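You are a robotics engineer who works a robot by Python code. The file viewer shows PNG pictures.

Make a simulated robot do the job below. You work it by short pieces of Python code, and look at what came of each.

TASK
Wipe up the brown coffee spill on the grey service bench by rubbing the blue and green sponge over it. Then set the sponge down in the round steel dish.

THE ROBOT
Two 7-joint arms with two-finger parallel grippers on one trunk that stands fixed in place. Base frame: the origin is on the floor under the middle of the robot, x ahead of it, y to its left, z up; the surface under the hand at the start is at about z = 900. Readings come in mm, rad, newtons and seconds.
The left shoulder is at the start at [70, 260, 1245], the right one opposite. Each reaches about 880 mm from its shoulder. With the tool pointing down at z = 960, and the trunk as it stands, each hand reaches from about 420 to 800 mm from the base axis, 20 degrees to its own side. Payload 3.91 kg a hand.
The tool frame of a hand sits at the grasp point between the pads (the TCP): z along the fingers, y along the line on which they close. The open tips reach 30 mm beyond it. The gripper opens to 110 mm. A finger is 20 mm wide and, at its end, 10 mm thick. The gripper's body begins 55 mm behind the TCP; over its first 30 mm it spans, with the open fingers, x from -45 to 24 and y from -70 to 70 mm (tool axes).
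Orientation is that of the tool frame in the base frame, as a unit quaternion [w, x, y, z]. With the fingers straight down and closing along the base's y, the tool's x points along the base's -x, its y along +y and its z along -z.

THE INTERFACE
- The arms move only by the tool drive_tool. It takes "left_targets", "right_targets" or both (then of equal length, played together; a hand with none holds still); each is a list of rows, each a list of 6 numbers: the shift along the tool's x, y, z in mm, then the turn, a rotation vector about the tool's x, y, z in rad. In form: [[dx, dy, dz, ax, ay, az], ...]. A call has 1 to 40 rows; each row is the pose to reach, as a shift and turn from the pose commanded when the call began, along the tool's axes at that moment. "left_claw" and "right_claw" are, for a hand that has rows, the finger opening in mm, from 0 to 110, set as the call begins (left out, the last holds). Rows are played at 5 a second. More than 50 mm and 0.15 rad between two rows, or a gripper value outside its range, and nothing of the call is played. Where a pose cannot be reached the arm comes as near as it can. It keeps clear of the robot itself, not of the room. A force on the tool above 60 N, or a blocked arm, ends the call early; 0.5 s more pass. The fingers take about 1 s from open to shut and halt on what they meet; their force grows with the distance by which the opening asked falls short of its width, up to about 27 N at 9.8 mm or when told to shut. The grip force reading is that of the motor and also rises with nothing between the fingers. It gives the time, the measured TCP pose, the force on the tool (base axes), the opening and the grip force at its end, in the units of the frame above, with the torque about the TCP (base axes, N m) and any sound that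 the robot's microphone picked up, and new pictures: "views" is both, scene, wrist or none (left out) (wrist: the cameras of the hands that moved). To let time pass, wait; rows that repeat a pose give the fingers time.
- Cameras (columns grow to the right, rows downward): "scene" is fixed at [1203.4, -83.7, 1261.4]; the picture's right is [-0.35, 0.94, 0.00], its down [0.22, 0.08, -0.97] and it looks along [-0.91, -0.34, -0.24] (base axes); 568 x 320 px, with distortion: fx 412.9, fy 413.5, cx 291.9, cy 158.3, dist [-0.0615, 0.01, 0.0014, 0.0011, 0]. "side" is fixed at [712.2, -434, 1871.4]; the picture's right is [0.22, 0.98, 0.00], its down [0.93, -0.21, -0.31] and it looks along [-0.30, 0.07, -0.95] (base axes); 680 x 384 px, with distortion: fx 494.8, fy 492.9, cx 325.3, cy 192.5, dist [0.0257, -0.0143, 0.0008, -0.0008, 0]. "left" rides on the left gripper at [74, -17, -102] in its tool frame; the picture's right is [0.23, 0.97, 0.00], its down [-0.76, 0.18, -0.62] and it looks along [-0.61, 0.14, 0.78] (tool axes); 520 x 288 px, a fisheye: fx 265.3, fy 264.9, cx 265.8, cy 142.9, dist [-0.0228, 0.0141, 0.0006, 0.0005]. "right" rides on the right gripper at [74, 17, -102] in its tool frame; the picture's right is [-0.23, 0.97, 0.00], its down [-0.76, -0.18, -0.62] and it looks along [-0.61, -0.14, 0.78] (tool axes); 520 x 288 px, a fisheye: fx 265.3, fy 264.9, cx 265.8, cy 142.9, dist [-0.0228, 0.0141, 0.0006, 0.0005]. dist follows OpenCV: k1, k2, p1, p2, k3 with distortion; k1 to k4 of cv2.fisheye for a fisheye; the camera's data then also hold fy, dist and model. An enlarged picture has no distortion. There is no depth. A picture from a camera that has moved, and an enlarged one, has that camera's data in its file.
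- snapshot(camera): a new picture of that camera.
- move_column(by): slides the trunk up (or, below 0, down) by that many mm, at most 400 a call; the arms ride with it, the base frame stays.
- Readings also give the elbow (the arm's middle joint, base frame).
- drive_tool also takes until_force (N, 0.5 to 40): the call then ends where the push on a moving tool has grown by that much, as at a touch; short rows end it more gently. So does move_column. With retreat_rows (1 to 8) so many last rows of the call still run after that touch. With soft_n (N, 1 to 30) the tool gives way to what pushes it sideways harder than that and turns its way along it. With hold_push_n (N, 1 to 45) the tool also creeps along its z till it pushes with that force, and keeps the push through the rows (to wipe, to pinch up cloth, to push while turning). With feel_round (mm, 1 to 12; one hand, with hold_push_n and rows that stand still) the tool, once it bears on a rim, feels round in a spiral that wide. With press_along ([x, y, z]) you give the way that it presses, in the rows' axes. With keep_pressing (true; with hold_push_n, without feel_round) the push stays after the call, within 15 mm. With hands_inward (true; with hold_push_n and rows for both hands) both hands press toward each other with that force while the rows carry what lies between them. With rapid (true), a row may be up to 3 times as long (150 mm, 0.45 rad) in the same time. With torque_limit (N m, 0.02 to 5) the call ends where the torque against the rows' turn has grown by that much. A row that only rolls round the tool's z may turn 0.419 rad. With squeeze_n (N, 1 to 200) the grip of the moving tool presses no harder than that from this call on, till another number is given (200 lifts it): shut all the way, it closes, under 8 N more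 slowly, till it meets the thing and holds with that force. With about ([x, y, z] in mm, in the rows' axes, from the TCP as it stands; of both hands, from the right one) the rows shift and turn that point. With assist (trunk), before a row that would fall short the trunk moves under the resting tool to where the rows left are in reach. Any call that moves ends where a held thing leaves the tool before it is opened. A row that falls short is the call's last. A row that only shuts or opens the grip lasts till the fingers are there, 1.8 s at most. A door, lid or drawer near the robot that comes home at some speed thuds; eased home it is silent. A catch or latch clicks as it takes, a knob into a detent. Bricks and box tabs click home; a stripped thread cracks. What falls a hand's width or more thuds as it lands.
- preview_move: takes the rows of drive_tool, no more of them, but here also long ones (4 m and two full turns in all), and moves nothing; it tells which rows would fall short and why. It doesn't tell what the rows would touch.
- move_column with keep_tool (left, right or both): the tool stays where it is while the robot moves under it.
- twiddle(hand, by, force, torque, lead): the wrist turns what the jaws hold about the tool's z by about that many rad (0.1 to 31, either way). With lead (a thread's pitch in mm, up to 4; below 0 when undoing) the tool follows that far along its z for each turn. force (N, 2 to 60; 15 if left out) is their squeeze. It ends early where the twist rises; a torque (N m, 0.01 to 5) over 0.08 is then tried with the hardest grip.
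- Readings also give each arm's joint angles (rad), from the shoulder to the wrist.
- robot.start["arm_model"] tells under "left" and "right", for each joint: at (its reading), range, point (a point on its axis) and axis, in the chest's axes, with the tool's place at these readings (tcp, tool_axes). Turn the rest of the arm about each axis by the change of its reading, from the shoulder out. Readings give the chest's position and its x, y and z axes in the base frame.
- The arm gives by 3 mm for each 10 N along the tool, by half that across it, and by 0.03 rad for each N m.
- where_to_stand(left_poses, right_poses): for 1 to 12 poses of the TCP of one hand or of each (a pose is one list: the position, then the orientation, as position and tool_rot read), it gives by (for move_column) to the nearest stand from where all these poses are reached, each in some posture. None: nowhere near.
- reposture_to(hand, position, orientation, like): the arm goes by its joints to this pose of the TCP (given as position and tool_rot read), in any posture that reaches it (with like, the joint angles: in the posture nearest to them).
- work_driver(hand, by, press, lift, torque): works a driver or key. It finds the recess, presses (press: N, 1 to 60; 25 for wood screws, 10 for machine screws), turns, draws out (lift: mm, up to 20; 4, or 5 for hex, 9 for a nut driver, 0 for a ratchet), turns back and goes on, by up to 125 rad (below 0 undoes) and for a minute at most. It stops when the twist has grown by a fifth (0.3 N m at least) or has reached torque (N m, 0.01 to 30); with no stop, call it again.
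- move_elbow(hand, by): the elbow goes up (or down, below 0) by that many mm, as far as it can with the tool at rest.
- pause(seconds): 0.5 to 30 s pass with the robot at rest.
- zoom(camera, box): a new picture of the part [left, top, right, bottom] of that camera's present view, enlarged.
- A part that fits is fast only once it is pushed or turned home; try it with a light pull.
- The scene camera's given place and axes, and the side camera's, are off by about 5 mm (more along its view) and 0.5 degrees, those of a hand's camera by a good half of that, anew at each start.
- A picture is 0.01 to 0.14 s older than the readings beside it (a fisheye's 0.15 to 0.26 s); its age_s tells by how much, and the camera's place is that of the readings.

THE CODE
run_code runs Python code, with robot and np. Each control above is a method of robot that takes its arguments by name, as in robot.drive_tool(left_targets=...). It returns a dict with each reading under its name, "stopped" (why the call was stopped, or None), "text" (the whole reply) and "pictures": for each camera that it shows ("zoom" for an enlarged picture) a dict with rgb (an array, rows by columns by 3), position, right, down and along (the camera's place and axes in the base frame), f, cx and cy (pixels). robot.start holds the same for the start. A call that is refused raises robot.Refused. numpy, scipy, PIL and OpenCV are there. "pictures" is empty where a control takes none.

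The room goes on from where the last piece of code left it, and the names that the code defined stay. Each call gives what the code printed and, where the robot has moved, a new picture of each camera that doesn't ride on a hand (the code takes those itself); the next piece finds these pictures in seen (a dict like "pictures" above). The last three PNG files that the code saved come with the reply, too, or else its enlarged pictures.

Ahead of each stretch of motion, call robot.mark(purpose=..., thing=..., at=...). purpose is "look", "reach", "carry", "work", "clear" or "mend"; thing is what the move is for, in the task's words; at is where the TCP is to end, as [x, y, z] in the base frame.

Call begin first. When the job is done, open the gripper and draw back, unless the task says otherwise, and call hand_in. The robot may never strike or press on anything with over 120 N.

Request:
begin()

```text
The code runs in /workdir/runs/start0.
clock: 0.0
left_position: [387.0, -23.4, 1218.3]
left_tool_rot: [0.0, 0.001, 1.0, 0.0]
left_contact_force: [0.9, 0.0, -0.4]
left_wrist_torque: [0.0, -0.02, 0.0]
left_width: 109.9
left_grasp_force: 0.0
left_joint angles: [2.388, -0.016, -1.742, 1.834, -1.134, 0.735, -2.766]
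left_elbow: [331.9, 227.5, 1516.2]
right_position: [390.2, -479.0, 1108.1]
right_tool_rot: [0.0, 0.001, 1.0, 0.001]
right_contact_force: [-0.2, 0.9, -0.2]
right_wrist_torque: [-0.01, -0.01, -0.01]
right_width: 109.7
right_grasp_force: 0.1
right_joint angles: [-0.36, 2.161, 0.304, 2.101, -1.176, 0.407, 2.382]
right_elbow: [174.1, -568.6, 1441.3]
trunk travel left (down, up): [-755.0, 185.0]
chest position: [-0.2, -0.7, 1244.8]
chest axes: [[1.0, -0.0004, -0.0001], [0.0004, 1.0, 0.0002], [0.0001, -0.0002, 1.0]]
at 0 s; pictures: scene, side
```

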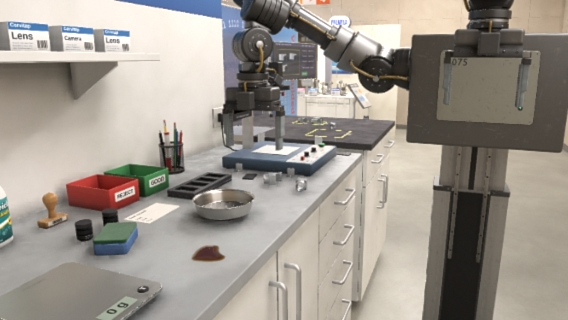

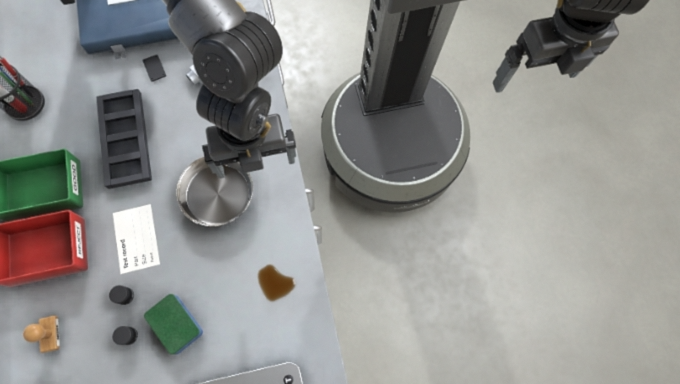

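```python
print(robot.start.keys())
for k,v in robot.start['pictures'].items():
    print(k,{a:(b if a!='rgb' else b.shape) for a,b in v.items()})
print(robot.start['arm_model'])
from PIL import Image
z1=robot.zoom(camera='side',box=[100,240,320,380])
z2=robot.zoom(camera='scene',box=[60,180,270,290])
z3=robot.zoom(camera='side',box=[150,130,320,250])
print(z1['text']);print({a:(b if a!='rgb' else b.shape) for a,b in z1['pictures']['zoom'].items()})
```

```text
dict_keys(['stopped', 'text', 'clock', 'left_position', 'left_tool_rot', 'left_contact_force', 'left_wrist_torque', 'left_width', 'left_grasp_force', 'left_joint angles', 'left_elbow', 'right_position', 'right_tool_rot', 'right_contact_force', 'right_wrist_torque', 'right_width', 'right_grasp_force', 'right_joint angles', 'right_elbow', 'trunk travel left (down, up)', 'chest position', 'chest axes', 'pictures', 'arm_model'])
scene {'position': array([1203.4,  -83.7, 1261.4]), 'right': array([-0.3528,  0.9357,  0.    ]), 'down': array([ 0.221 ,  0.0833, -0.9717]), 'along': array([-0.9092, -0.3428, -0.2362]), 'f': 412.9, 'cx': 291.9, 'cy': 158.3, 'fy': 413.5, 'dist': array([-0.0615,  0.01  ,  0.0014,  0.0011,  0.    ]), 'model': 'radial', 'age_s': 0.099, 'rgb': (320, 568, 3)}
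right {'position': array([ 317.8, -464.1, 1211.6]), 'right': array([2.279e-01, 9.737e-01, 1.000e-04]), 'down': array([ 0.7617, -0.1783,  0.6229]), 'along': array([ 0.6066, -0.1419, -0.7823]), 'f': 265.3, 'cx': 265.8, 'cy': 142.9, 'fy': 264.9, 'dist': array([-0.0228,  0.0141,  0.0006,  0.0005]), 'model': 'fisheye', 'age_s': 0.209, 'rgb': (288, 520, 3)}
left {'position': array([ 312.2,  -39.7, 1319.4]), 'right': array([-2.285e-01,  9.735e-01, -4.000e-04]), 'down': array([0.7617, 0.179 , 0.6227]), 'along': array([ 0.6063,  0.142 , -0.7824]), 'f': 265.3, 'cx': 265.8, 'cy': 142.9, 'fy': 264.9, 'dist': array([-0.0228,  0.0141,  0.0006,  0.0005]), 'model': 'fisheye', 'age_s': 0.22, 'rgb': (288, 520, 3)}
side {'position': array([ 712.2, -434. , 1871.4]), 'right': array([0.2178, 0.976 , 0.    ]), 'down': array([ 0.9289, -0.2073, -0.3069]), 'along': array([-0.2996,  0.0669, -0.9517]), 'f': 494.8, 'cx': 325.3, 'cy': 192.5, 'fy': 492.9, 'dist': array([ 0.0257, -0.0143,  0.0008, -0.0008,  0.    ]), 'model': 'radial', 'age_s': 0.056, 'rgb': (384, 680, 3)}
{'left': {'at': [2.38831, -0.01553, -1.74149, 1.83504, -1.13446, 0.73548, -2.76582], 'range': [[-1.15192, 2.96706], [-0.40143, 2.56563], [-2.56563, 2.56563], [0.03491, 2.51327], [-1.46608, 1.46608], [-2.00713, 2.00713], [-3.00197, 3.00197]], 'point': [[69.8, 188.1, 0.0], [69.8, 260.4, 0.0], [147.5, 258.7, 82.8], [332.1, 224.1, 272.1], [337.5, -4.2, 220.2], [385.9, -23.3, 162.7], [385.9, -23.3, 107.7]], 'axis': [[0.0, -1.0, 0.0002], [-0.7295, 0.0002, 0.684], [-0.6839, 0.0153, -0.7294], [0.7207, 0.1697, -0.6721], [-0.6898, 0.2722, -0.6709], [0.3672, 0.9301, -0.0001], [0.0001, 0.0001, 1.0]], 'slides': [False, False, False, False, False, False, False], 'tcp': [385.8, -23.3, -27.3], 'tool_axes': [[-1.0, 0.0003, 0.0001], [0.0003, 1.0, -0.0001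], [-0.0001, -0.0001, -1.0]]}, 'right': {'at': [-0.35971, 2.16089, 0.30334, 2.1019, -1.17583, 0.40736, 2.38255], 'range': [[-1.15192, 2.96706], [-0.40143, 2.56563], [-2.56563, 2.56563], [0.03491, 2.51327], [-1.46608, 1.46608], [-2.00713, 2.00713], [-3.00197, 3.00197]], 'point': [[69.8, -187.5, 0.1], [69.8, -259.9, 0.1], [92.1, -354.2, 59.3], [174.3, -569.1, 194.1], [368.2, -457.8, 124.5], [390.5, -478.9, 53.3], [390.5, -479.0, -1.7]], 'axis': [[0.0, -1.0, 0.0002], [-0.9361, 0.0001, 0.3518], [0.1958, -0.8308, 0.5211], [-0.0006, 0.5313, 0.8472], [0.6655, -0.6321, 0.3969], [0.6887, 0.7251, 0.0], [0.0005, -0.0004, -1.0]], 'slides': [False, False, False, False, False, False, False], 'tcp': [390.6, -479.0, -136.7], 'tool_axes': [[-1.0, 0.0006, -0.0005], [0.0006, 1.0, -0.0004], [0.0005, -0.0004, -1.0]]}}
2.75 times; it has an f, cx and cy of its own
{'position': array([ 712.2, -434. , 1871.4]), 'right': array([0.2178, 0.976 , 0.    ]), 'down': array([ 0.9289, -0.2073, -0.3069]), 'along': array([-0.2996,  0.0669, -0.9517]), 'f': 1359.5, 'cx': 654.6, 'cy': -130.1, 'age_s': 0.056, 'rgb': (385, 680, 3)}
at 0 s; pictures: 002_zoom.png, 003_zoom.png, 004_zoom.png
```

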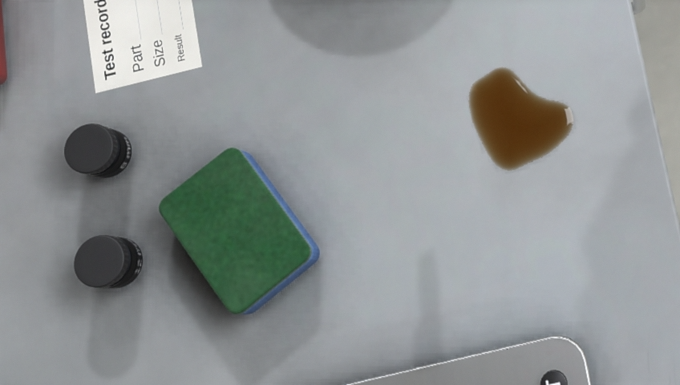

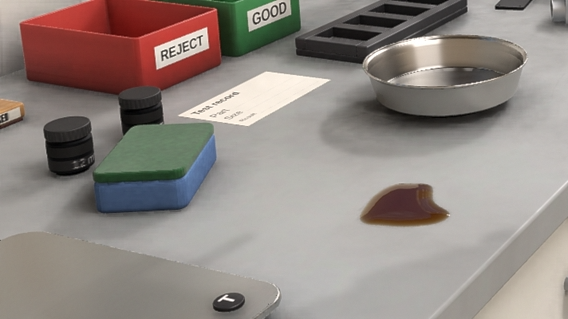

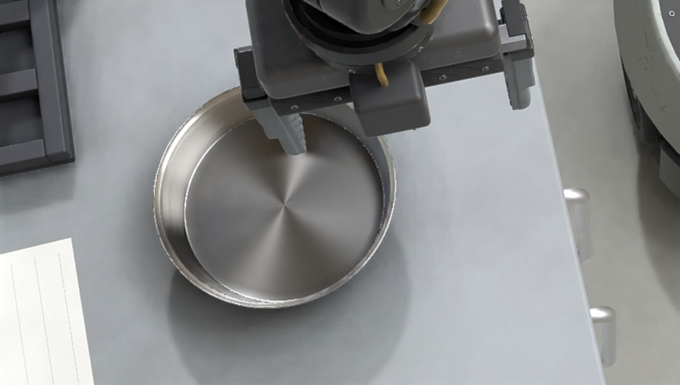

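```python
import cv2
from scipy.spatial.transform import Rotation as R
def ray(c,u,v):
    fy=c.get('fy',c['f'])
    K=np.array([[c['f'],0,c['cx']],[0,fy,c['cy']],[0,0,1.]])
    p=np.array([[[u,v]]],float)
    if c.get('model')=='fisheye': x,y=cv2.fisheye.undistortPoints(p,K,np.array(c['dist'],float))[0,0]
    elif c.get('model')=='radial': x,y=cv2.undistortPoints(p,K,np.array(c['dist'],float))[0,0]
    else: x,y=(u-c['cx'])/c['f'],(v-c['cy'])/fy
    d=x*c['right']+y*c['down']+c['along']
    return np.array(c['position'],float),d/np.linalg.norm(d)
def onz(c,u,v,z):
    o,d=ray(c,u,v); return o+d*(z-o[2])/d[2]
def tri(*rs):
    A=np.zeros((3,3));b=np.zeros(3)
    for o,d in rs:
        M=np.eye(3)-np.outer(d,d);A+=M;b+=M@o
    p=np.linalg.solve(A,b)
    return p,[round(float(np.linalg.norm(np.cross(p-o,d))),1) for o,d in rs]
def proj(c,P):
    P=np.atleast_2d(P).astype(float)-c['position']
    X=np.stack([P@c['right'],P@c['down'],P@c['along']],1)
    fy=c.get('fy',c['f'])
    K=np.array([[c['f'],0,c['cx']],[0,fy,c['cy']],[0,0,1.]])
    if c.get('model')=='fisheye': return cv2.fisheye.projectPoints(X[None],np.zeros(3),np.zeros(3),K,np.array(c['dist'],float))[0][0]
    return cv2.projectPoints(X,np.zeros(3),np.zeros(3),K,np.array(c.get('dist',np.zeros(5)),float))[0][:,0]
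np.set_printoptions(precision=1,suppress=True)
Z1,Z2,Z3=[z['pictures']['zoom'] for z in (z1,z2,z3)]
# sponge top corners
prs=[((235,146),(216,124)),((157,205),(130,124)),((238,317),(91,176)),((314,252),(186,172))]
for a,b in prs: print('sp',tri(ray(Z1,*a),ray(Z2,*b)))
print('spill',tri(ray(Z1,517,118),ray(Z2,404,206)))
print('T',tri(ray(Z1,555,384),ray(Z2,229,300)))
print('lens1',tri(ray(Z1,90,148),ray(Z2,140,93)))
print('lens2',tri(ray(Z1,100,261),ray(Z2,67,125)))
print('paper',tri(ray(Z1,202,67),ray(Z2,247,126)),tri(ray(Z1,96,93),ray(Z2,178,116)))
print('paper',tri(ray(Z3,71,238),ray(Z2,331,80)))
s=robot.snapshot(camera='right')
Image.fromarray(s['pictures']['right']['rgb']).resize((1040,576)).save('r.png')
```

```text
sp (array([ 543.3, -693.6,  915.3]), [1.4, 1.4])
sp (array([ 573.3, -751.3,  918.5]), [0.8, 0.8])
sp (array([ 657.1, -706.4,  917.1]), [0.1, 0.1])
sp (array([ 625.6, -650.1,  915.7]), [1.4, 1.4])
spill (array([ 563.5, -502.4,  885.4]), [0.2, 0.2])
T (array([ 744.5, -509. ,  908.4]), [0.2, 0.2])
lens1 (array([ 524.7, -789.6,  922.7]), [0.7, 0.7])
lens2 (array([ 601.2, -790.1,  922.8]), [0.6, 0.6])
paper (array([ 476.5, -719.3,  883.6]), [0.4, 0.4]) (array([ 478. , -796.4,  882.7]), [1.1, 1.1])
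paper (array([ 346. , -723.8,  881.4]), [0.9, 0.9])
at 0 s; pictures: r.png
```

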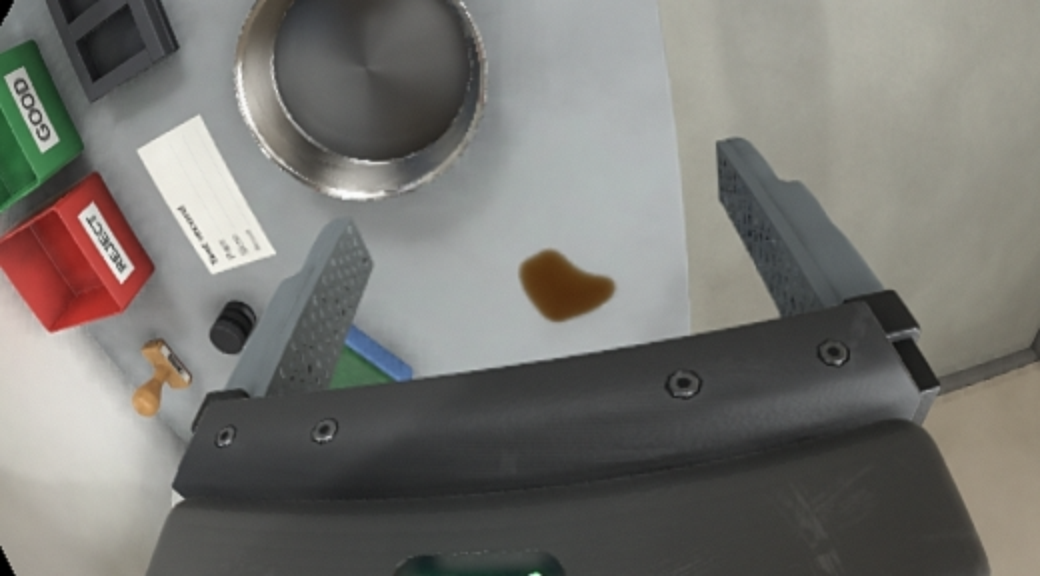

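```python
H=s['pictures']['right']
print('paper',tri(ray(Z1,202,67),ray(Z2,247,126),ray(H,275/2-.25,254/2-.25)),tri(ray(Z1,202,67),ray(H,275/2-.25,254/2-.25)))
print('paper',tri(ray(Z1,96,93),ray(Z2,178,116),ray(H,213/2-.25,274/2-.25)))
print('paper',tri(ray(Z3,71,238),ray(Z2,331,80),ray(H,199/2-.25,114/2-.25)))
def brown(c):
    a=c['rgb'].astype(int)
    return ((a[...,0]-a[...,2]>35)&(a[...,0]>a[...,1])&(a[...,1]>a[...,2])).astype(np.uint8)
def outline(c,seed,z):
    m=brown(c);n,l=cv2.connectedComponents(m);m=(l==l[seed[1],seed[0]]).astype(np.uint8)
    cs=cv2.findContours(m,cv2.RETR_EXTERNAL,cv2.CHAIN_APPROX_NONE)[0][0][:,0]
    ys,xs=np.nonzero(m)
    return np.array([onz(c,u,v,z) for u,v in cs]),(xs.mean(),ys.mean())
o1,c1=outline(Z1,(517,118),885);oh,ch=outline(H,(280,143),885)
print(tri(ray(Z1,*c1),ray(H,*ch)),tri(ray(Z2,404,206),ray(H,*ch)))
for o in (o1,oh): print(o.min(0),o.max(0),o.mean(0))
print('dish ctr',tri(ray(Z3,284,206),ray(H,364/2-.25,69/2-.25)))
for z in (905,915,920,925):
  for c,pts in ((Z3,[(153,205),(275,309),(396,190),(190,118),(175,265),(360,270),(230,90)]),(Z2,[(362,66),(527,55),(445,36),(445,88),(400,40),(500,77)]),(H,[(117,38),(244,35),(185,100),(150,91),(225,80),(128,0)])):
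    P=np.array([onz(c,u,v,z) for u,v in pts])[:,:2]
    A=np.c_[2*P,np.ones(len(P))];x=np.linalg.lstsq(A,(P**2).sum(1),rcond=None)[0]
    print(z,x[:2],round(np.sqrt(x[2]+x[:2]@x[:2]),1),end=' | ')
  print()
# sponge top
a=Z1['rgb'].astype(int);m=((a[...,1]-a[...,0]>15)&(a[...,1]-a[...,2]>8)).astype(np.uint8)
n,l=cv2.connectedComponents(m);m=(l==l[230,235]).astype(np.uint8)
cs=cv2.findContours(m,cv2.RETR_EXTERNAL,cv2.CHAIN_APPROX_NONE)[0][0][:,0]
SP=np.array([onz(Z1,u,v,917) for u,v in cs])
print(cv2.minAreaRect(SP[:,:2].astype(np.float32)))
print('edge',onz(Z1,632,10,885),onz(Z1,678,230,885),onz(Z3,545,110,885))
print('scale',onz(Z1,350,384,905),onz(Z1,560,338,905),onz(Z1,588,370,905))
z4=robot.zoom(camera='scene',box=[70,205,165,265])
z5=robot.zoom(camera='side',box=[105,280,225,365])
```

```text
paper (array([ 482.7, -715. ,  890.3]), [4.8, 3.8, 4.2]) (array([ 482.1, -712.7,  898.6]), [3.0, 3.0])
paper (array([ 485.1, -790.4,  889.9]), [5.8, 4.1, 4.8])
paper (array([ 353.7, -720. ,  887.8]), [4.9, 4.0, 4.7])
(array([ 566.2, -501. ,  898.3]), [2.0, 2.0]) (array([ 571.7, -498.7,  890.3]), [1.3, 1.3])
[ 526.  -532.9  885. ] [ 596.4 -466.7  885. ] [ 563.3 -503.4  885. ]
[ 540.5 -529.8  885. ] [ 610.5 -461.   885. ] [ 577.4 -499.1  885. ]
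dish ctr (array([ 367.7, -578.6,  913.7]), [2.0, 2.0])
905 [ 352.5 -586. ] 77.9 | 905 [ 310.1 -613.1] 80.3 | 905 [ 375.5 -590.7] 83.4 | 
915 [ 356.3 -584.4] 77.0 | 915 [ 335.1 -598.3] 78.0 | 915 [ 373.6 -586.6] 80.7 | 
920 [ 358.1 -583.6] 76.6 | 920 [ 347.7 -590.8] 76.9 | 920 [ 372.7 -584.5] 79.3 | 
925 [ 360.  -582.8] 76.2 | 925 [ 360.2 -583.4] 75.8 | 925 [ 371.7 -582.4] 78.0 | 
((599.6231079101562, -701.9954833984375), (96.44552612304688, 65.80075073242188), 27.176029205322266)
edge [ 504.1 -404.6  885. ] [ 664.6 -406.5  885. ] [ 327.7 -404.5  885. ]
scale [ 714.8 -642.3  905. ] [ 716.8 -500.2  905. ] [ 740.7 -485.9  905. ]
at 0 s; pictures: 006_zoom.png, 007_zoom.png
```

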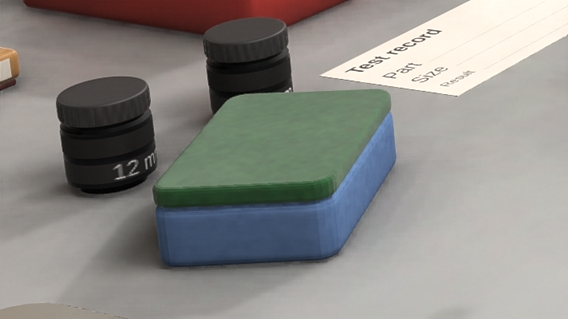

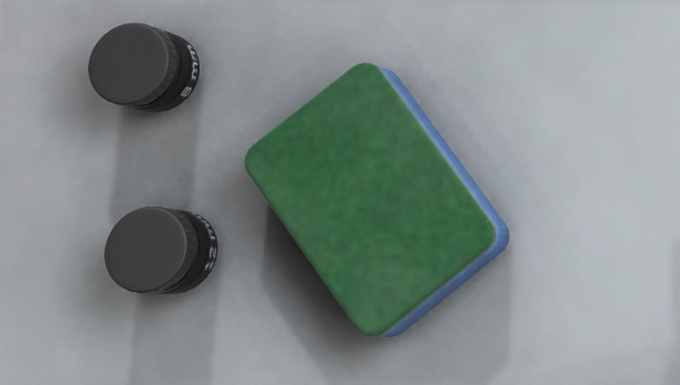

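```python
np.set_printoptions(precision=3,suppress=True)
def Rq(q): return R.from_quat([q[1],q[2],q[3],q[0]])
def qR(r): x,y,z,w=r.as_quat(); return [w,x,y,z]
R0=R.from_matrix(np.diag([-1.,1,-1]))
def yaw(d): return R.from_euler('z',d,degrees=True)*R0
cur_p=np.array(robot.start['right_position']);cur_R=Rq(robot.start['right_tool_rot'])
def rel(p,r,p0=None,r0=None):
    p0=cur_p if p0 is None else p0; r0=cur_R if r0 is None else r0
    return [float(x) for x in np.r_[r0.inv().apply(np.array(p,float)-p0),(r0.inv()*r).as_rotvec()]]
for p,y in (([603,-700,925],27),([603,-700,1000],27),([570,-500,925],27),([365,-583,930],27)):
    print(p,robot.where_to_stand(right_poses=[list(p)+qR(yaw(y))])['text'])
print(robot.preview_move(right_targets=[rel([603,-700,1000],yaw(27)),rel([603,-700,925],yaw(27)),rel([570,-500,925],yaw(27)),rel([365,-583,935],yaw(27))])['text'])
```

```text
[603, -700, 925] by: None
[603, -700, 1000] by: None
[570, -500, 925] by: -100.0
[365, -583, 930] by: 0.0
right hand would fall short: row 1, 2, 3 (row 1: joint 1 at its end (1 is at the shoulder); short by 46.0 mm and 0.07 rad; another posture of the arm reaches the last pose; with assist the robot looks for a place from which the rows are in reach)
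at 0 s; pictures: scene, side
```

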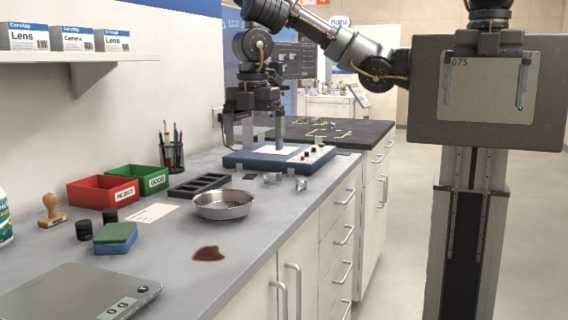

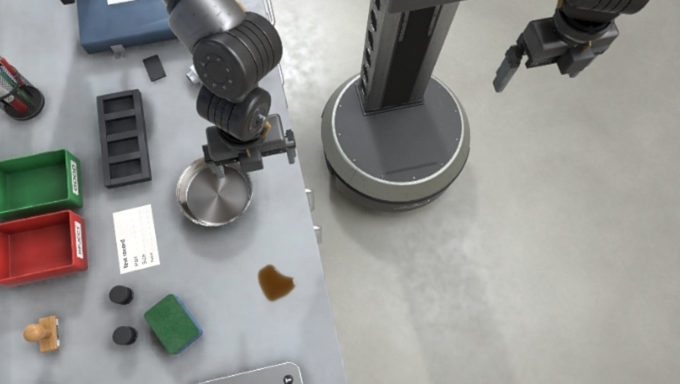

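```python
from scipy.optimize import least_squares
AM=robot.start['arm_model']['right']
q_at=np.array(AM['at']);rng=np.array(AM['range']);PT=np.array(AM['point']);AX=np.array(AM['axis']);AX/=np.linalg.norm(AX,axis=1)[:,None]
def fk(q,cz=1244.8,allp=False):
    Rm=np.eye(3);t=np.zeros(3);pts=[]
    for i in range(7):
        pts.append(Rm@PT[i]+t)
        Ri=R.from_rotvec(AX[i]*(q[i]-q_at[i])).as_matrix()
        t=t+Rm@(PT[i]-Ri@PT[i]);Rm=Rm@Ri
    off=np.array([-.2,-.7,cz])
    p=Rm@np.array(AM['tcp'])+t+off
    r=R.from_matrix(Rm@np.array(AM['tool_axes']).T)
    return (p,r,np.array(pts)+off) if allp else (p,r)
def ik(p,r,cz,q0,w=0.3):
    def f(q):
        a,b=fk(q,cz);return np.r_[a-p,300*(b*r.inv()).as_rotvec(),w*(q-q0)]
    s=least_squares(f,np.clip(q0,rng[:,0]+.03,rng[:,1]-.03),bounds=(rng[:,0]+.02,rng[:,1]-.02))
    return s.x,np.linalg.norm(s.fun[:6])
print(np.linalg.norm(np.diff(PT,axis=0),axis=1))
# max shoulder-wrist distance
best=0
for q4 in np.linspace(.04,1.2,30):
    q=q_at.copy();q[3]=q4
    ds=[]
    for q5 in (-1.4,-.7,0,.7,1.4):
        q[4]=q5;P=fk(q,allp=True)[2];ds.append(np.linalg.norm(P[5]-P[1]))
    if int(q4*100)%3==0: print(round(q4,2),np.array(ds))
def pose(yw,pitch,roll=0):
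    # pitch>0: fingers lean toward heading yw ; roll>0: fingers lean to the right of heading
    return R.from_euler('z',yw,degrees=True)*R.from_euler('x',-roll,degrees=True)*R.from_euler('y',-pitch,degrees=True)*R0
G=np.array([603,-700,925.])
for yw,pt,ro in ((27,0,0),(27,20,0),(27,30,0),(27,40,0),(27,50,0),(27,20,10),(-63,10,0),(-63,20,0),(-63,30,0)):
    r=pose(yw,pt,ro)
    for cz in (1150,1080):
        q,e=ik(G,r,cz,q_at)
        print(yw,pt,ro,cz,r.apply([0,0,1]),round(e,1),q)
    print('   ',robot.where_to_stand(right_poses=[list(G)+qR(r)])['text'])
```

```text
[ 72.4   113.554 266.664 234.156  77.537  55.   ]
0.12 [631.021 674.222 690.531 674.161 630.921]
0.16 [631.422 674.537 690.815 674.475 631.321]
0.28 [631.197 673.897 690.025 673.836 631.097]
0.4 [628.834 670.886 686.776 670.826 628.736]
0.52 [624.343 665.514 681.08  665.455 624.247]
0.6 [620.175 660.631 675.934 660.574 620.082]
0.64 [617.742 657.802 672.959 657.745 617.65 ]
0.72 [612.184 651.376 666.212 651.32  612.094]
0.76 [609.061 647.781 662.442 647.726 608.972]
0.88 [598.337 635.489 649.569 635.437 598.252]
1.0 [585.616 620.973 634.388 620.924 585.536]
1.12 [570.954 604.291 616.955 604.246 570.881]
1.2 [560.134 591.998 604.114 591.955 560.065]
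27 0 0 1150 [ 0.  0. -1.] 34.6 [-1.132  2.481 -0.221  0.845 -0.081  1.01   1.909]
27 0 0 1080 [ 0.  0. -1.] 17.0 [-1.132  2.497 -0.275  0.646  0.013  1.241  1.99 ]
    by: None
27 20 0 1150 [ 0.305  0.155 -0.94 ] 11.9 [-1.132  2.287  0.007  0.822  0.003  0.929  1.853]
27 20 0 1080 [ 0.305  0.155 -0.94 ] 0.0 [-1.092  2.315  0.107  0.67  -0.272  1.114  1.663]
    by: None
27 30 0 1150 [ 0.446  0.227 -0.866] 7.9 [-1.132  2.184  0.117  0.849  0.067  0.875  1.822]
27 30 0 1080 [ 0.446  0.227 -0.866] 0.0 [-1.035  2.2    0.237  0.771 -0.275  1.005  1.6  ]
    by: None
27 40 0 1150 [ 0.573  0.292 -0.766] 9.7 [-1.132  2.083  0.2    0.9    0.167  0.81   1.81 ]
27 40 0 1080 [ 0.573  0.292 -0.766] 0.0 [-1.019  2.081  0.363  0.844 -0.228  0.93   1.566]
    by: -200.0
27 50 0 1150 [ 0.683  0.348 -0.643] 0.0 [ 1.501  1.145 -1.687  0.62  -0.791  0.798  0.902]
27 50 0 1080 [ 0.683  0.348 -0.643] 0.0 [-1.062  1.972  0.502  0.891 -0.132  0.888  1.561]
    by: -200.0
27 20 10 1150 [ 0.379  0.01  -0.925] 0.0 [-1.091  2.247  0.197  0.928 -0.34   0.681  1.544]
27 20 10 1080 [ 0.379  0.01  -0.925] 0.0 [-0.936  2.289  0.115  0.928 -0.413  0.775  1.529]
    by: -100.0
-63 10 0 1150 [ 0.079 -0.155 -0.985] 24.7 [-1.132  2.406  0.2    0.865 -0.731  0.697  2.982]
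-63 10 0 1080 [ 0.079 -0.155 -0.985] 5.9 [-1.132  2.504  0.045  0.666 -0.717  0.973  2.982]
    by: None
-63 20 0 1150 [ 0.155 -0.305 -0.94 ] 9.0 [-1.132  2.386  0.296  0.939 -0.791  0.442  2.982]
-63 20 0 1080 [ 0.155 -0.305 -0.94 ] 0.0 [-1.069  2.442  0.281  0.816 -0.919  0.573  2.876]
    by: -100.0
-63 30 0 1150 [ 0.227 -0.446 -0.866] 1.5 [-1.132  2.333  0.434  1.055 -0.864  0.124  2.982]
-63 30 0 1080 [ 0.227 -0.446 -0.866] 0.0 [-0.991  2.372  0.37   1.043 -0.941  0.215  2.943]
    by: -100.0
at 0 s; pictures: scene, side
```

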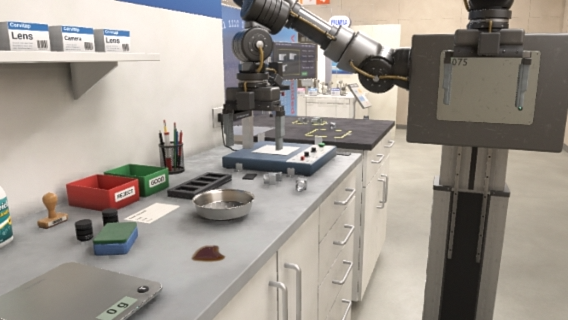

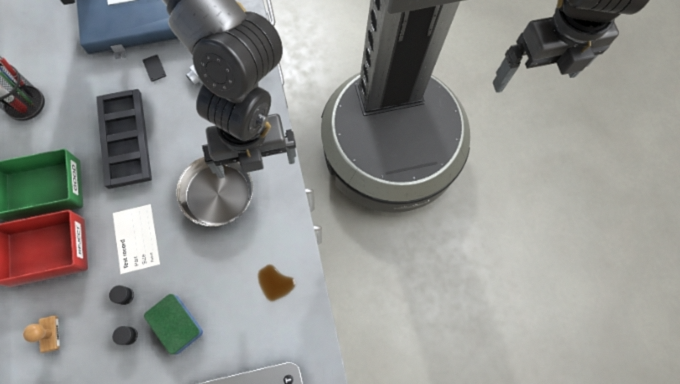

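```python
for pt,ro in ((15,0),(20,0),(25,0),(30,0),(35,0),(25,3)):
  for dz in (160,200,240):
    r=pose(27,pt,ro);G=np.array([600,-702,925.])
    q,e=ik(G,r,1245-dz,q_at);P=fk(q,1245-dz,True)[2]
    t=robot.preview_move(right_targets=[rel(G+[0,0,dz+60],r),rel(G+[0,0,dz],r),rel([570,-500,925+dz],r)])['text']
    print(pt,ro,dz,round(e,1),q,P[3].round(),P[4].round(),t[:150])
S=robot.start['pictures']['scene'];D=robot.start['pictures']['side']
print(onz(S,195,153,890),onz(S,15,213,890))
for nm,c in (('scene',S),('side',D)):
    Image.fromarray(c['rgb']).resize((c['rgb'].shape[1]*2,c['rgb'].shape[0]*2),Image.LANCZOS).save(nm+'2.png')
```

```text
15 0 160 0.0 [-1.132  2.36   0.031  0.623 -0.229  1.167  1.717] [ 326. -527. 1172.] [ 508. -670. 1135.] every row is in reach
15 0 200 0.0 [-1.078  2.383 -0.014  0.584 -0.241  1.247  1.72 ] [ 326. -521. 1148.] [ 508. -667. 1130.] every row is in reach
15 0 240 0.0 [-1.046  2.404 -0.063  0.514 -0.2    1.346  1.766] [ 326. -517. 1118.] [ 506. -667. 1121.] every row is in reach
20 0 160 0.0 [-1.094  2.307  0.11   0.68  -0.275  1.103  1.653] [ 312. -539. 1176.] [ 495. -678. 1135.] every row is in reach
20 0 200 0.0 [-1.03   2.333  0.051  0.652 -0.271  1.176  1.675] [ 311. -533. 1154.] [ 494. -676. 1129.] every row is in reach
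20 0 240 0.0 [-0.989  2.361 -0.002  0.596 -0.244  1.268  1.713] [ 311. -527. 1127.] [ 493. -674. 1122.] every row is in reach
25 0 160 0.0 [-1.061  2.25   0.176  0.733 -0.281  1.046  1.62 ] [ 296. -552. 1177.] [ 481. -688. 1131.] every row is in reach
25 0 200 0.0 [-0.99   2.279  0.116  0.71  -0.288  1.114  1.637] [ 295. -546. 1156.] [ 480. -685. 1126.] every row is in reach
25 0 240 0.0 [-0.941  2.311  0.062  0.661 -0.274  1.199  1.67 ] [ 295. -539. 1131.] [ 479. -683. 1120.] every row is in reach
30 0 160 0.0 [-1.038  2.191  0.239  0.778 -0.273  0.998  1.593] [ 279. -564. 1174.] [ 466. -697. 1125.] every row is in reach
30 0 200 0.0 [-0.959  2.221  0.18   0.759 -0.293  1.06   1.607] [ 278. -558. 1154.] [ 466. -695. 1121.] every row is in reach
30 0 240 0.0 [-0.902  2.257  0.125  0.717 -0.292  1.138  1.635] [ 279. -551. 1132.] [ 465. -692. 1115.] every row is in reach
35 0 160 0.0 [-1.026  2.131  0.301  0.816 -0.254  0.958  1.574] [ 264. -576. 1168.] [ 451. -707. 1117.] every row is in reach
35 0 200 0.0 [-0.937  2.162  0.242  0.802 -0.286  1.014  1.584] [ 262. -571. 1150.] [ 451. -704. 1114.] every row is in reach
35 0 240 0.0 [-0.871  2.199  0.188  0.766 -0.297  1.084  1.607] [ 263. -563. 1128.] [ 451. -701. 1109.] every row is in reach
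25 3 160 0.0 [-1.009  2.241  0.167  0.813 -0.32   0.947  1.576] [ 288. -554. 1187.] [ 478. -681. 1135.] every row is in reach
25 3 200 0.0 [-0.937  2.273  0.11   0.791 -0.335  1.015  1.588] [ 287. -547. 1167.] [ 477. -679. 1130.] every row is in reach
25 3 240 0.0 [-0.885  2.309  0.055  0.748 -0.329  1.098  1.614] [ 287. -539. 1143.] [ 477. -676. 1124.] every row is in reach
[ -173.308 -1021.083   890.   ] [  562.046 -1071.386   890.   ]
at 0 s; pictures: scene, side, scene2.png, side2.png
```

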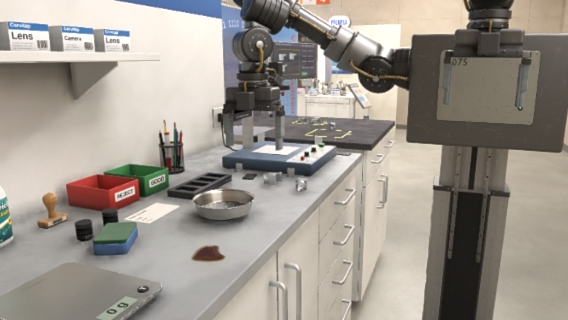

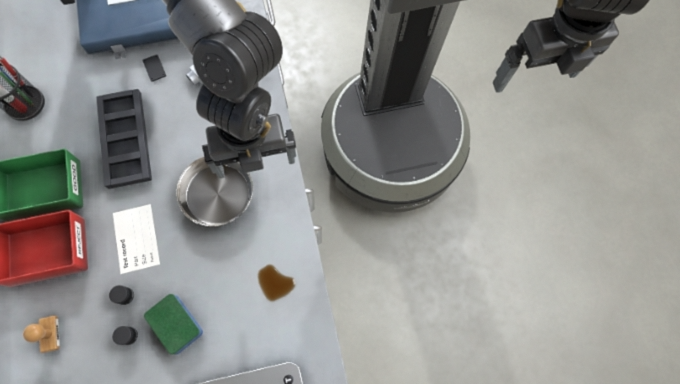

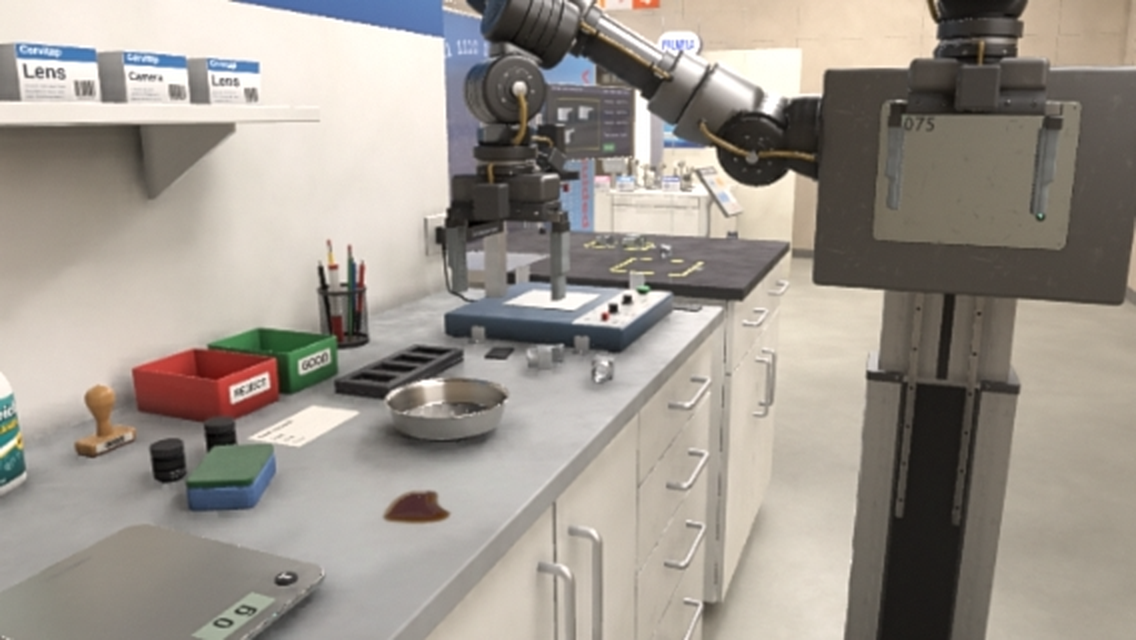

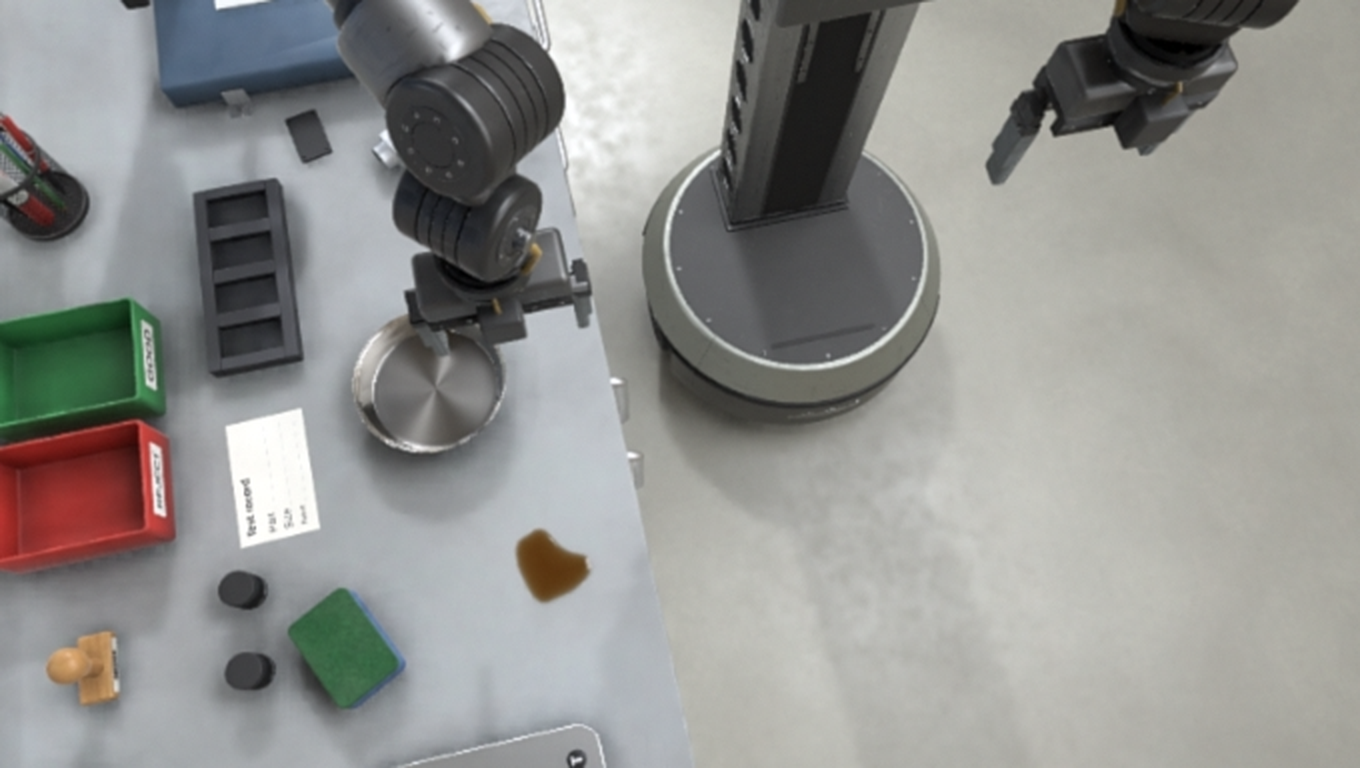

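```python
r=pose(27,20);dz=np.array([0,0,180])
print(robot.preview_move(right_targets=[rel(cur_p+dz,cur_R),rel(np.array([590,-705,1000])+dz,r),rel(np.array([600,-702,925])+dz,r),rel(np.array([600,-702,970])+dz,r),rel(np.array([570,-500,925])+dz,r),rel(np.array([620,-470,925])+dz,r),rel(np.array([365,-583,1000])+dz,r),rel(np.array([365,-583,930])+dz,r)])['text'])
q=q_at.copy()
for z in np.linspace(1245,1065,5):
    q,e=ik(cur_p,cur_R,z,q);print(z,round(e,1),q,fk(q,z,True)[2][3].round())
for p,yw in (([590,-705,1000],27),([600,-702,925],27),([570,-500,925],27),([570,-500,925],0),([365,-583,930],27),([365,-583,930],0),([365,-583,930],-30)):
    q,e=ik(np.array(p),pose(yw,20),1065,q);print(p,yw,round(e,1),q,fk(q,1065,True)[2][3].round(),fk(q,1065,True)[2][4].round())
```

```text
every row is in reach
1245.0 0.0 [-0.36   2.16   0.304  2.103 -1.175  0.409  2.385] [ 174. -570. 1439.]
1200.0 0.0 [-0.275  2.208  0.316  2.064 -1.233  0.521  2.349] [ 161. -559. 1416.]
1155.0 0.0 [-0.21   2.269  0.326  2.003 -1.288  0.632  2.29 ] [ 151. -544. 1395.]
1110.0 0.0 [-0.163  2.343  0.327  1.919 -1.343  0.739  2.207] [ 143. -525. 1373.]
1065.0 0.0 [-0.134  2.433  0.312  1.811 -1.402  0.846  2.092] [ 138. -500. 1352.]
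[590, -705, 1000] 27 0.0 [-0.957  2.365  0.014  0.588 -0.393  1.288  1.583] [ 308. -526. 1196.] [ 491. -672. 1199.]
[600, -702, 925] 27 0.0 [-1.071  2.32   0.12   0.65  -0.353  1.14   1.598] [ 313. -535. 1163.] [ 499. -675. 1133.]
[570, -500, 925] 27 0.0 [-0.635  2.357  0.163  1.61  -0.506  0.509  1.884] [ 255. -524. 1266.] [ 465. -513. 1163.]
[570, -500, 925] 0 0.0 [-0.629  2.375  0.219  1.694 -0.628  0.315  2.361] [ 257. -518. 1272.] [ 464. -483. 1167.]
[365, -583, 930] 27 0.0 [ 0.066  2.3   -0.634  1.998 -0.402  0.473  1.625] [  79. -555. 1305.] [ 268. -593. 1173.]
[365, -583, 930] 0 0.0 [ 0.081  2.322 -0.602  2.102 -0.462  0.258  2.118] [  75. -549. 1312.] [ 265. -566. 1176.]
[365, -583, 930] -30 0.0 [-0.02   2.381 -0.502  2.175 -0.551  0.094  2.717] [ 102. -532. 1329.] [ 282. -532. 1179.]
at 0 s; pictures: scene, side
```

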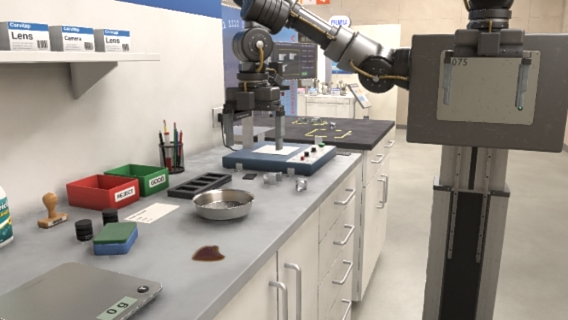

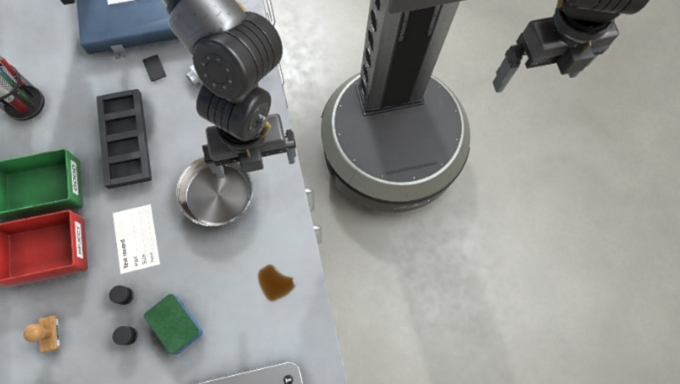

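```python
from scipy.spatial.transform import Slerp
def show(o):
    print(o['stopped'],'t',o['clock'],'p',o['right_position'],'q',o['right_tool_rot'],'F',o['right_contact_force'],'T',o['right_wrist_torque'],'w',o['right_width'],'g',o['right_grasp_force'],'j',o['right_joint angles'],'chest',o['chest position'])
def play(poses,**kw):
    global cur_p,cur_R
    o=robot.drive_tool(right_targets=[rel(p,r) for p,r in poses],**kw)
    if o['stopped'] or 'hold_push_n' in kw: cur_p=np.array(o['right_position']);cur_R=poses[-1][1] if not o['stopped'] else Rq(o['right_tool_rot'])
    else: cur_p,cur_R=np.array(poses[-1][0],float),poses[-1][1]
    show(o);return o
def line(p,r,n):
    sl=Slerp([0,1],R.concatenate([cur_R,r]));t=np.arange(1,n+1)/n;s=np.clip((1-np.cos(np.pi*t))/2,0,1)
    return [(cur_p+(np.array(p)-cur_p)*a,sl(a)) for a in s]
RG=pose(27,20);PRE=np.array([580,-711,992.])
robot.mark(purpose='reach',thing='blue and green sponge',at=[597,-703,931])
o=robot.move_column(by=-180,keep_tool='right');show(o)
cur_p=np.array(o['right_position']);cur_R=Rq(o['right_tool_rot'])
path=line(PRE,RG,13)
t=robot.preview_move(right_targets=[rel(p,r) for p,r in path]+[rel([597,-703,925],RG)])['text'];print(t)
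if o['stopped'] is None and 'every row' in t:
    o=play(path,right_claw=96)
    H2=robot.snapshot(camera='right')['pictures']['right']
    Image.fromarray(H2['rgb']).resize((1560,864),Image.LANCZOS).save('r.png')
```

```text
None t 3.3 p [390.4, -479.0, 1108.5] q [0.0, 0.001, 1.0, 0.001] F [0.3, 1.2, -0.3] T [0.0, 0.01, 0.02] w 109.7 g 0.0 j [-0.136, 2.429, 0.314, 1.81, -1.407, 0.841, 2.089] chest [-0.1, -0.2, 1067.2]
every row is in reach
None t 6.4 p [580.0, -711.4, 993.4] q [0.169, -0.232, 0.957, 0.041] F [0.7, 0.1, -0.2] T [0.03, -0.01, 0.02] w 95.9 g 0.0 j [-0.974, 2.353, 0.08, 0.56, -0.592, 1.278, 1.391] chest [1.6, -0.1, 1065.2]
at 6 s; pictures: scene, side, r.png
```

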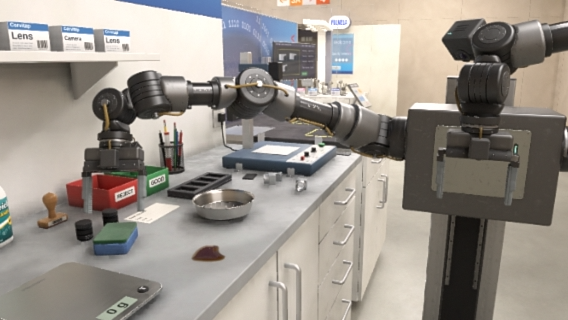

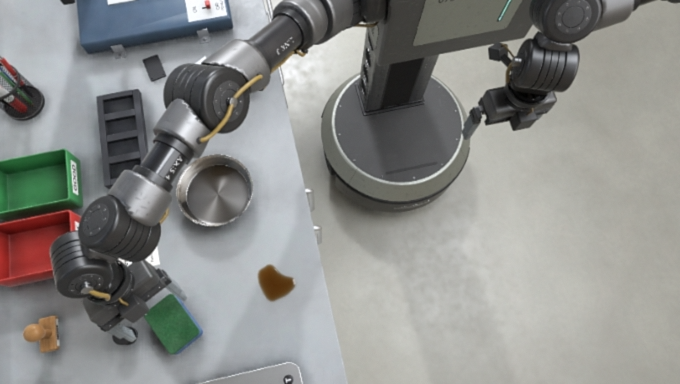

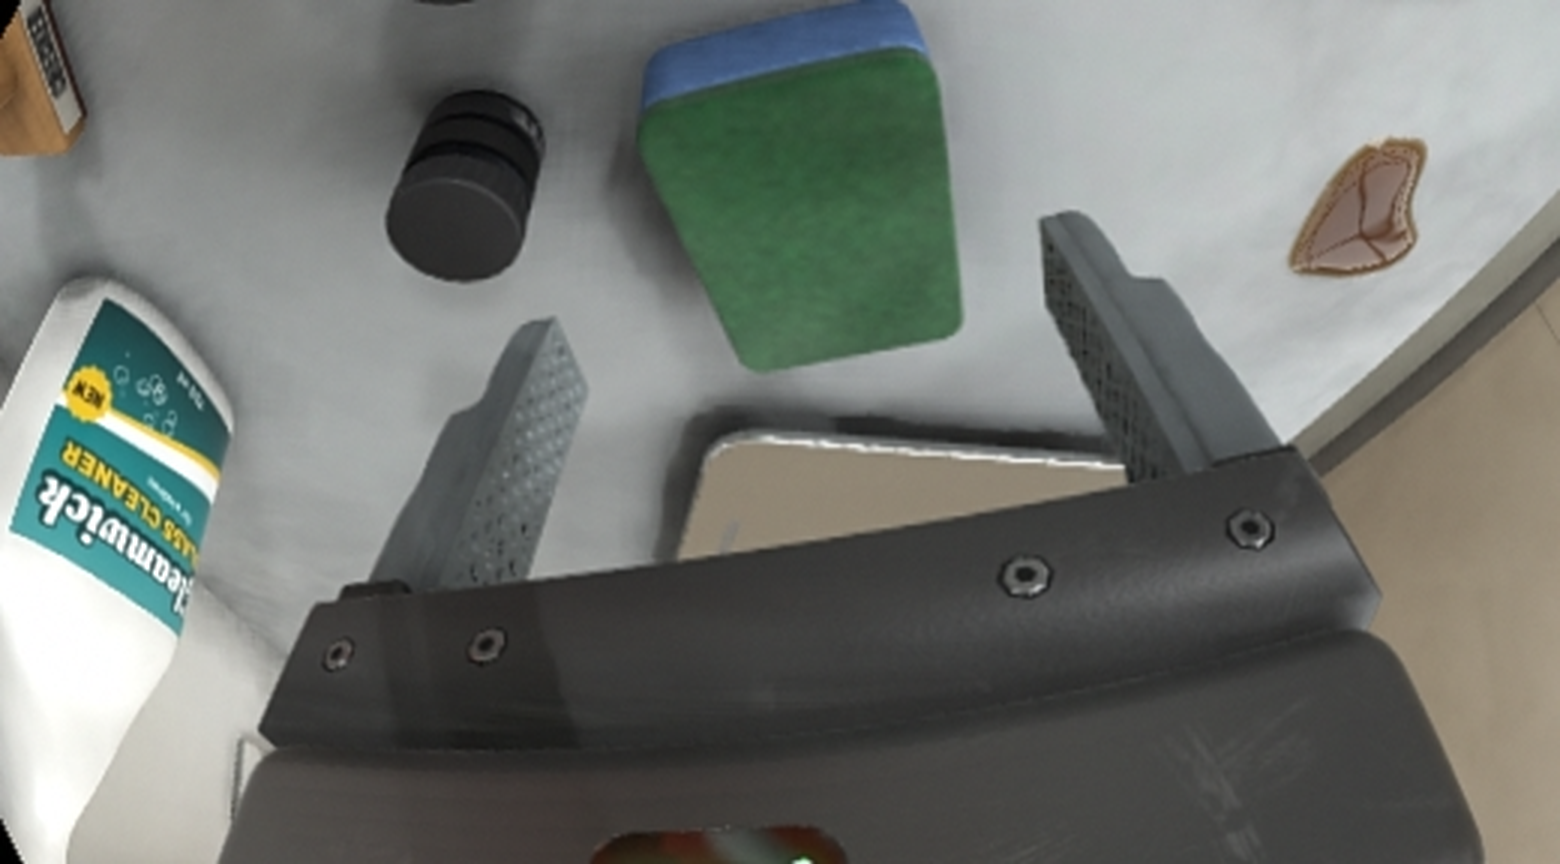

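```python
np.set_printoptions(precision=1,suppress=True)
def green(c,seed,t=(15,8)):
    a=c['rgb'].astype(int);m=((a[...,1]-a[...,0]>t[0])&(a[...,1]-a[...,2]>t[1])).astype(np.uint8)
    n,l=cv2.connectedComponents(m);m=(l==l[seed[1],seed[0]]).astype(np.uint8)
    return cv2.findContours(m,cv2.RETR_EXTERNAL,cv2.CHAIN_APPROX_NONE)[0][0][:,0]
gh=green(H2,(270,70));Z5=z5['pictures']['zoom'];Z4=z4['pictures']['zoom'];gs=green(Z5,(370,200))
for z in (912,917,922,927,932):
    print(z,[np.r_[a[0],a[1],a[2]] for a in (cv2.minAreaRect(np.array([onz(c,u,v,z)[:2] for u,v in g],np.float32)) for c,g in ((H2,gh),(Z5,gs)))])
h=lambda u,v:ray(H2,(u-1)/3,(v-1)/3)
print('lens2',tri(ray(Z5,145,249),h(455,227)),tri(ray(Z4,102,91),h(455,227)),tri(ray(Z5,145,249),ray(Z4,102,91)))
print('spill',tri(h(1360,208),ray(H,*ch)),tri(h(1360,208),ray(Z1,*c1)))
# finger tip corners as predicted
Pm=np.array(o['right_position']);Rm=Rq(o['right_tool_rot'])
tips=np.array([Pm+Rm.apply([x,y,30]) for y in (-48,48) for x in (10,-10)])
print(tips);print(proj(H2,tips)*3+1)
zs=robot.zoom(camera='scene',box=[60,185,170,260])['pictures']['zoom'];zd=robot.zoom(camera='side',box=[100,270,220,360])['pictures']['zoom']
for nm,c in (('a',zs),('b',zd)):
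    im=cv2.resize(c['rgb'],None,fx=2,fy=2,interpolation=cv2.INTER_CUBIC)
    for u,v in proj(c,tips): cv2.circle(im,(int(u*2+.5),int(v*2+.5)),3,(255,0,0),-1)
    Image.fromarray(im).save(nm+'.png')
```

```text
912 [array([ 620.7, -686.1,  110.3,   72.7,   27.5]), array([ 599.2, -703.1,   97.2,   66.4,   27.2])]
917 [array([ 616.2, -688. ,  106.7,   70.3,   27.5]), array([ 599.7, -701.7,   96.7,   66. ,   27.2])]
922 [array([ 611.6, -689.8,  103.1,   67.9,   27.5]), array([ 600.3, -700.3,   96.2,   65.7,   27.2])]
927 [array([ 607. , -691.7,   99.5,   65.6,   27.5]), array([ 600.9, -698.9,   95.7,   65.4,   27.2])]
932 [array([ 602.4, -693.5,   96. ,   63.2,   27.5]), array([ 601.5, -697.5,   95.2,   65. ,   27.2])]
lens2 (array([ 603.2, -780.8,  940.8]), [3.6, 3.6]) (array([ 611. , -779.1,  930.1]), [1.1, 1.1]) (array([ 600.9, -790.5,  923.9]), [0.7, 0.7])
spill (array([ 567.5, -499.1,  896.7]), [0.1, 0.1]) (array([ 566.2, -502.9,  899.4]), [0.0, 0.0])
[[ 602.8 -753.7  961.8]
 [ 619.5 -745.1  968.6]
 [ 558.8 -668.3  961.8]
 [ 575.5 -659.7  968.6]]
[[ 547.7  311.3]
 [ 583.7  390.1]
 [1035.   209.7]
 [1042.6  301.1]]
at 6 s; pictures: a.png, b.png
```

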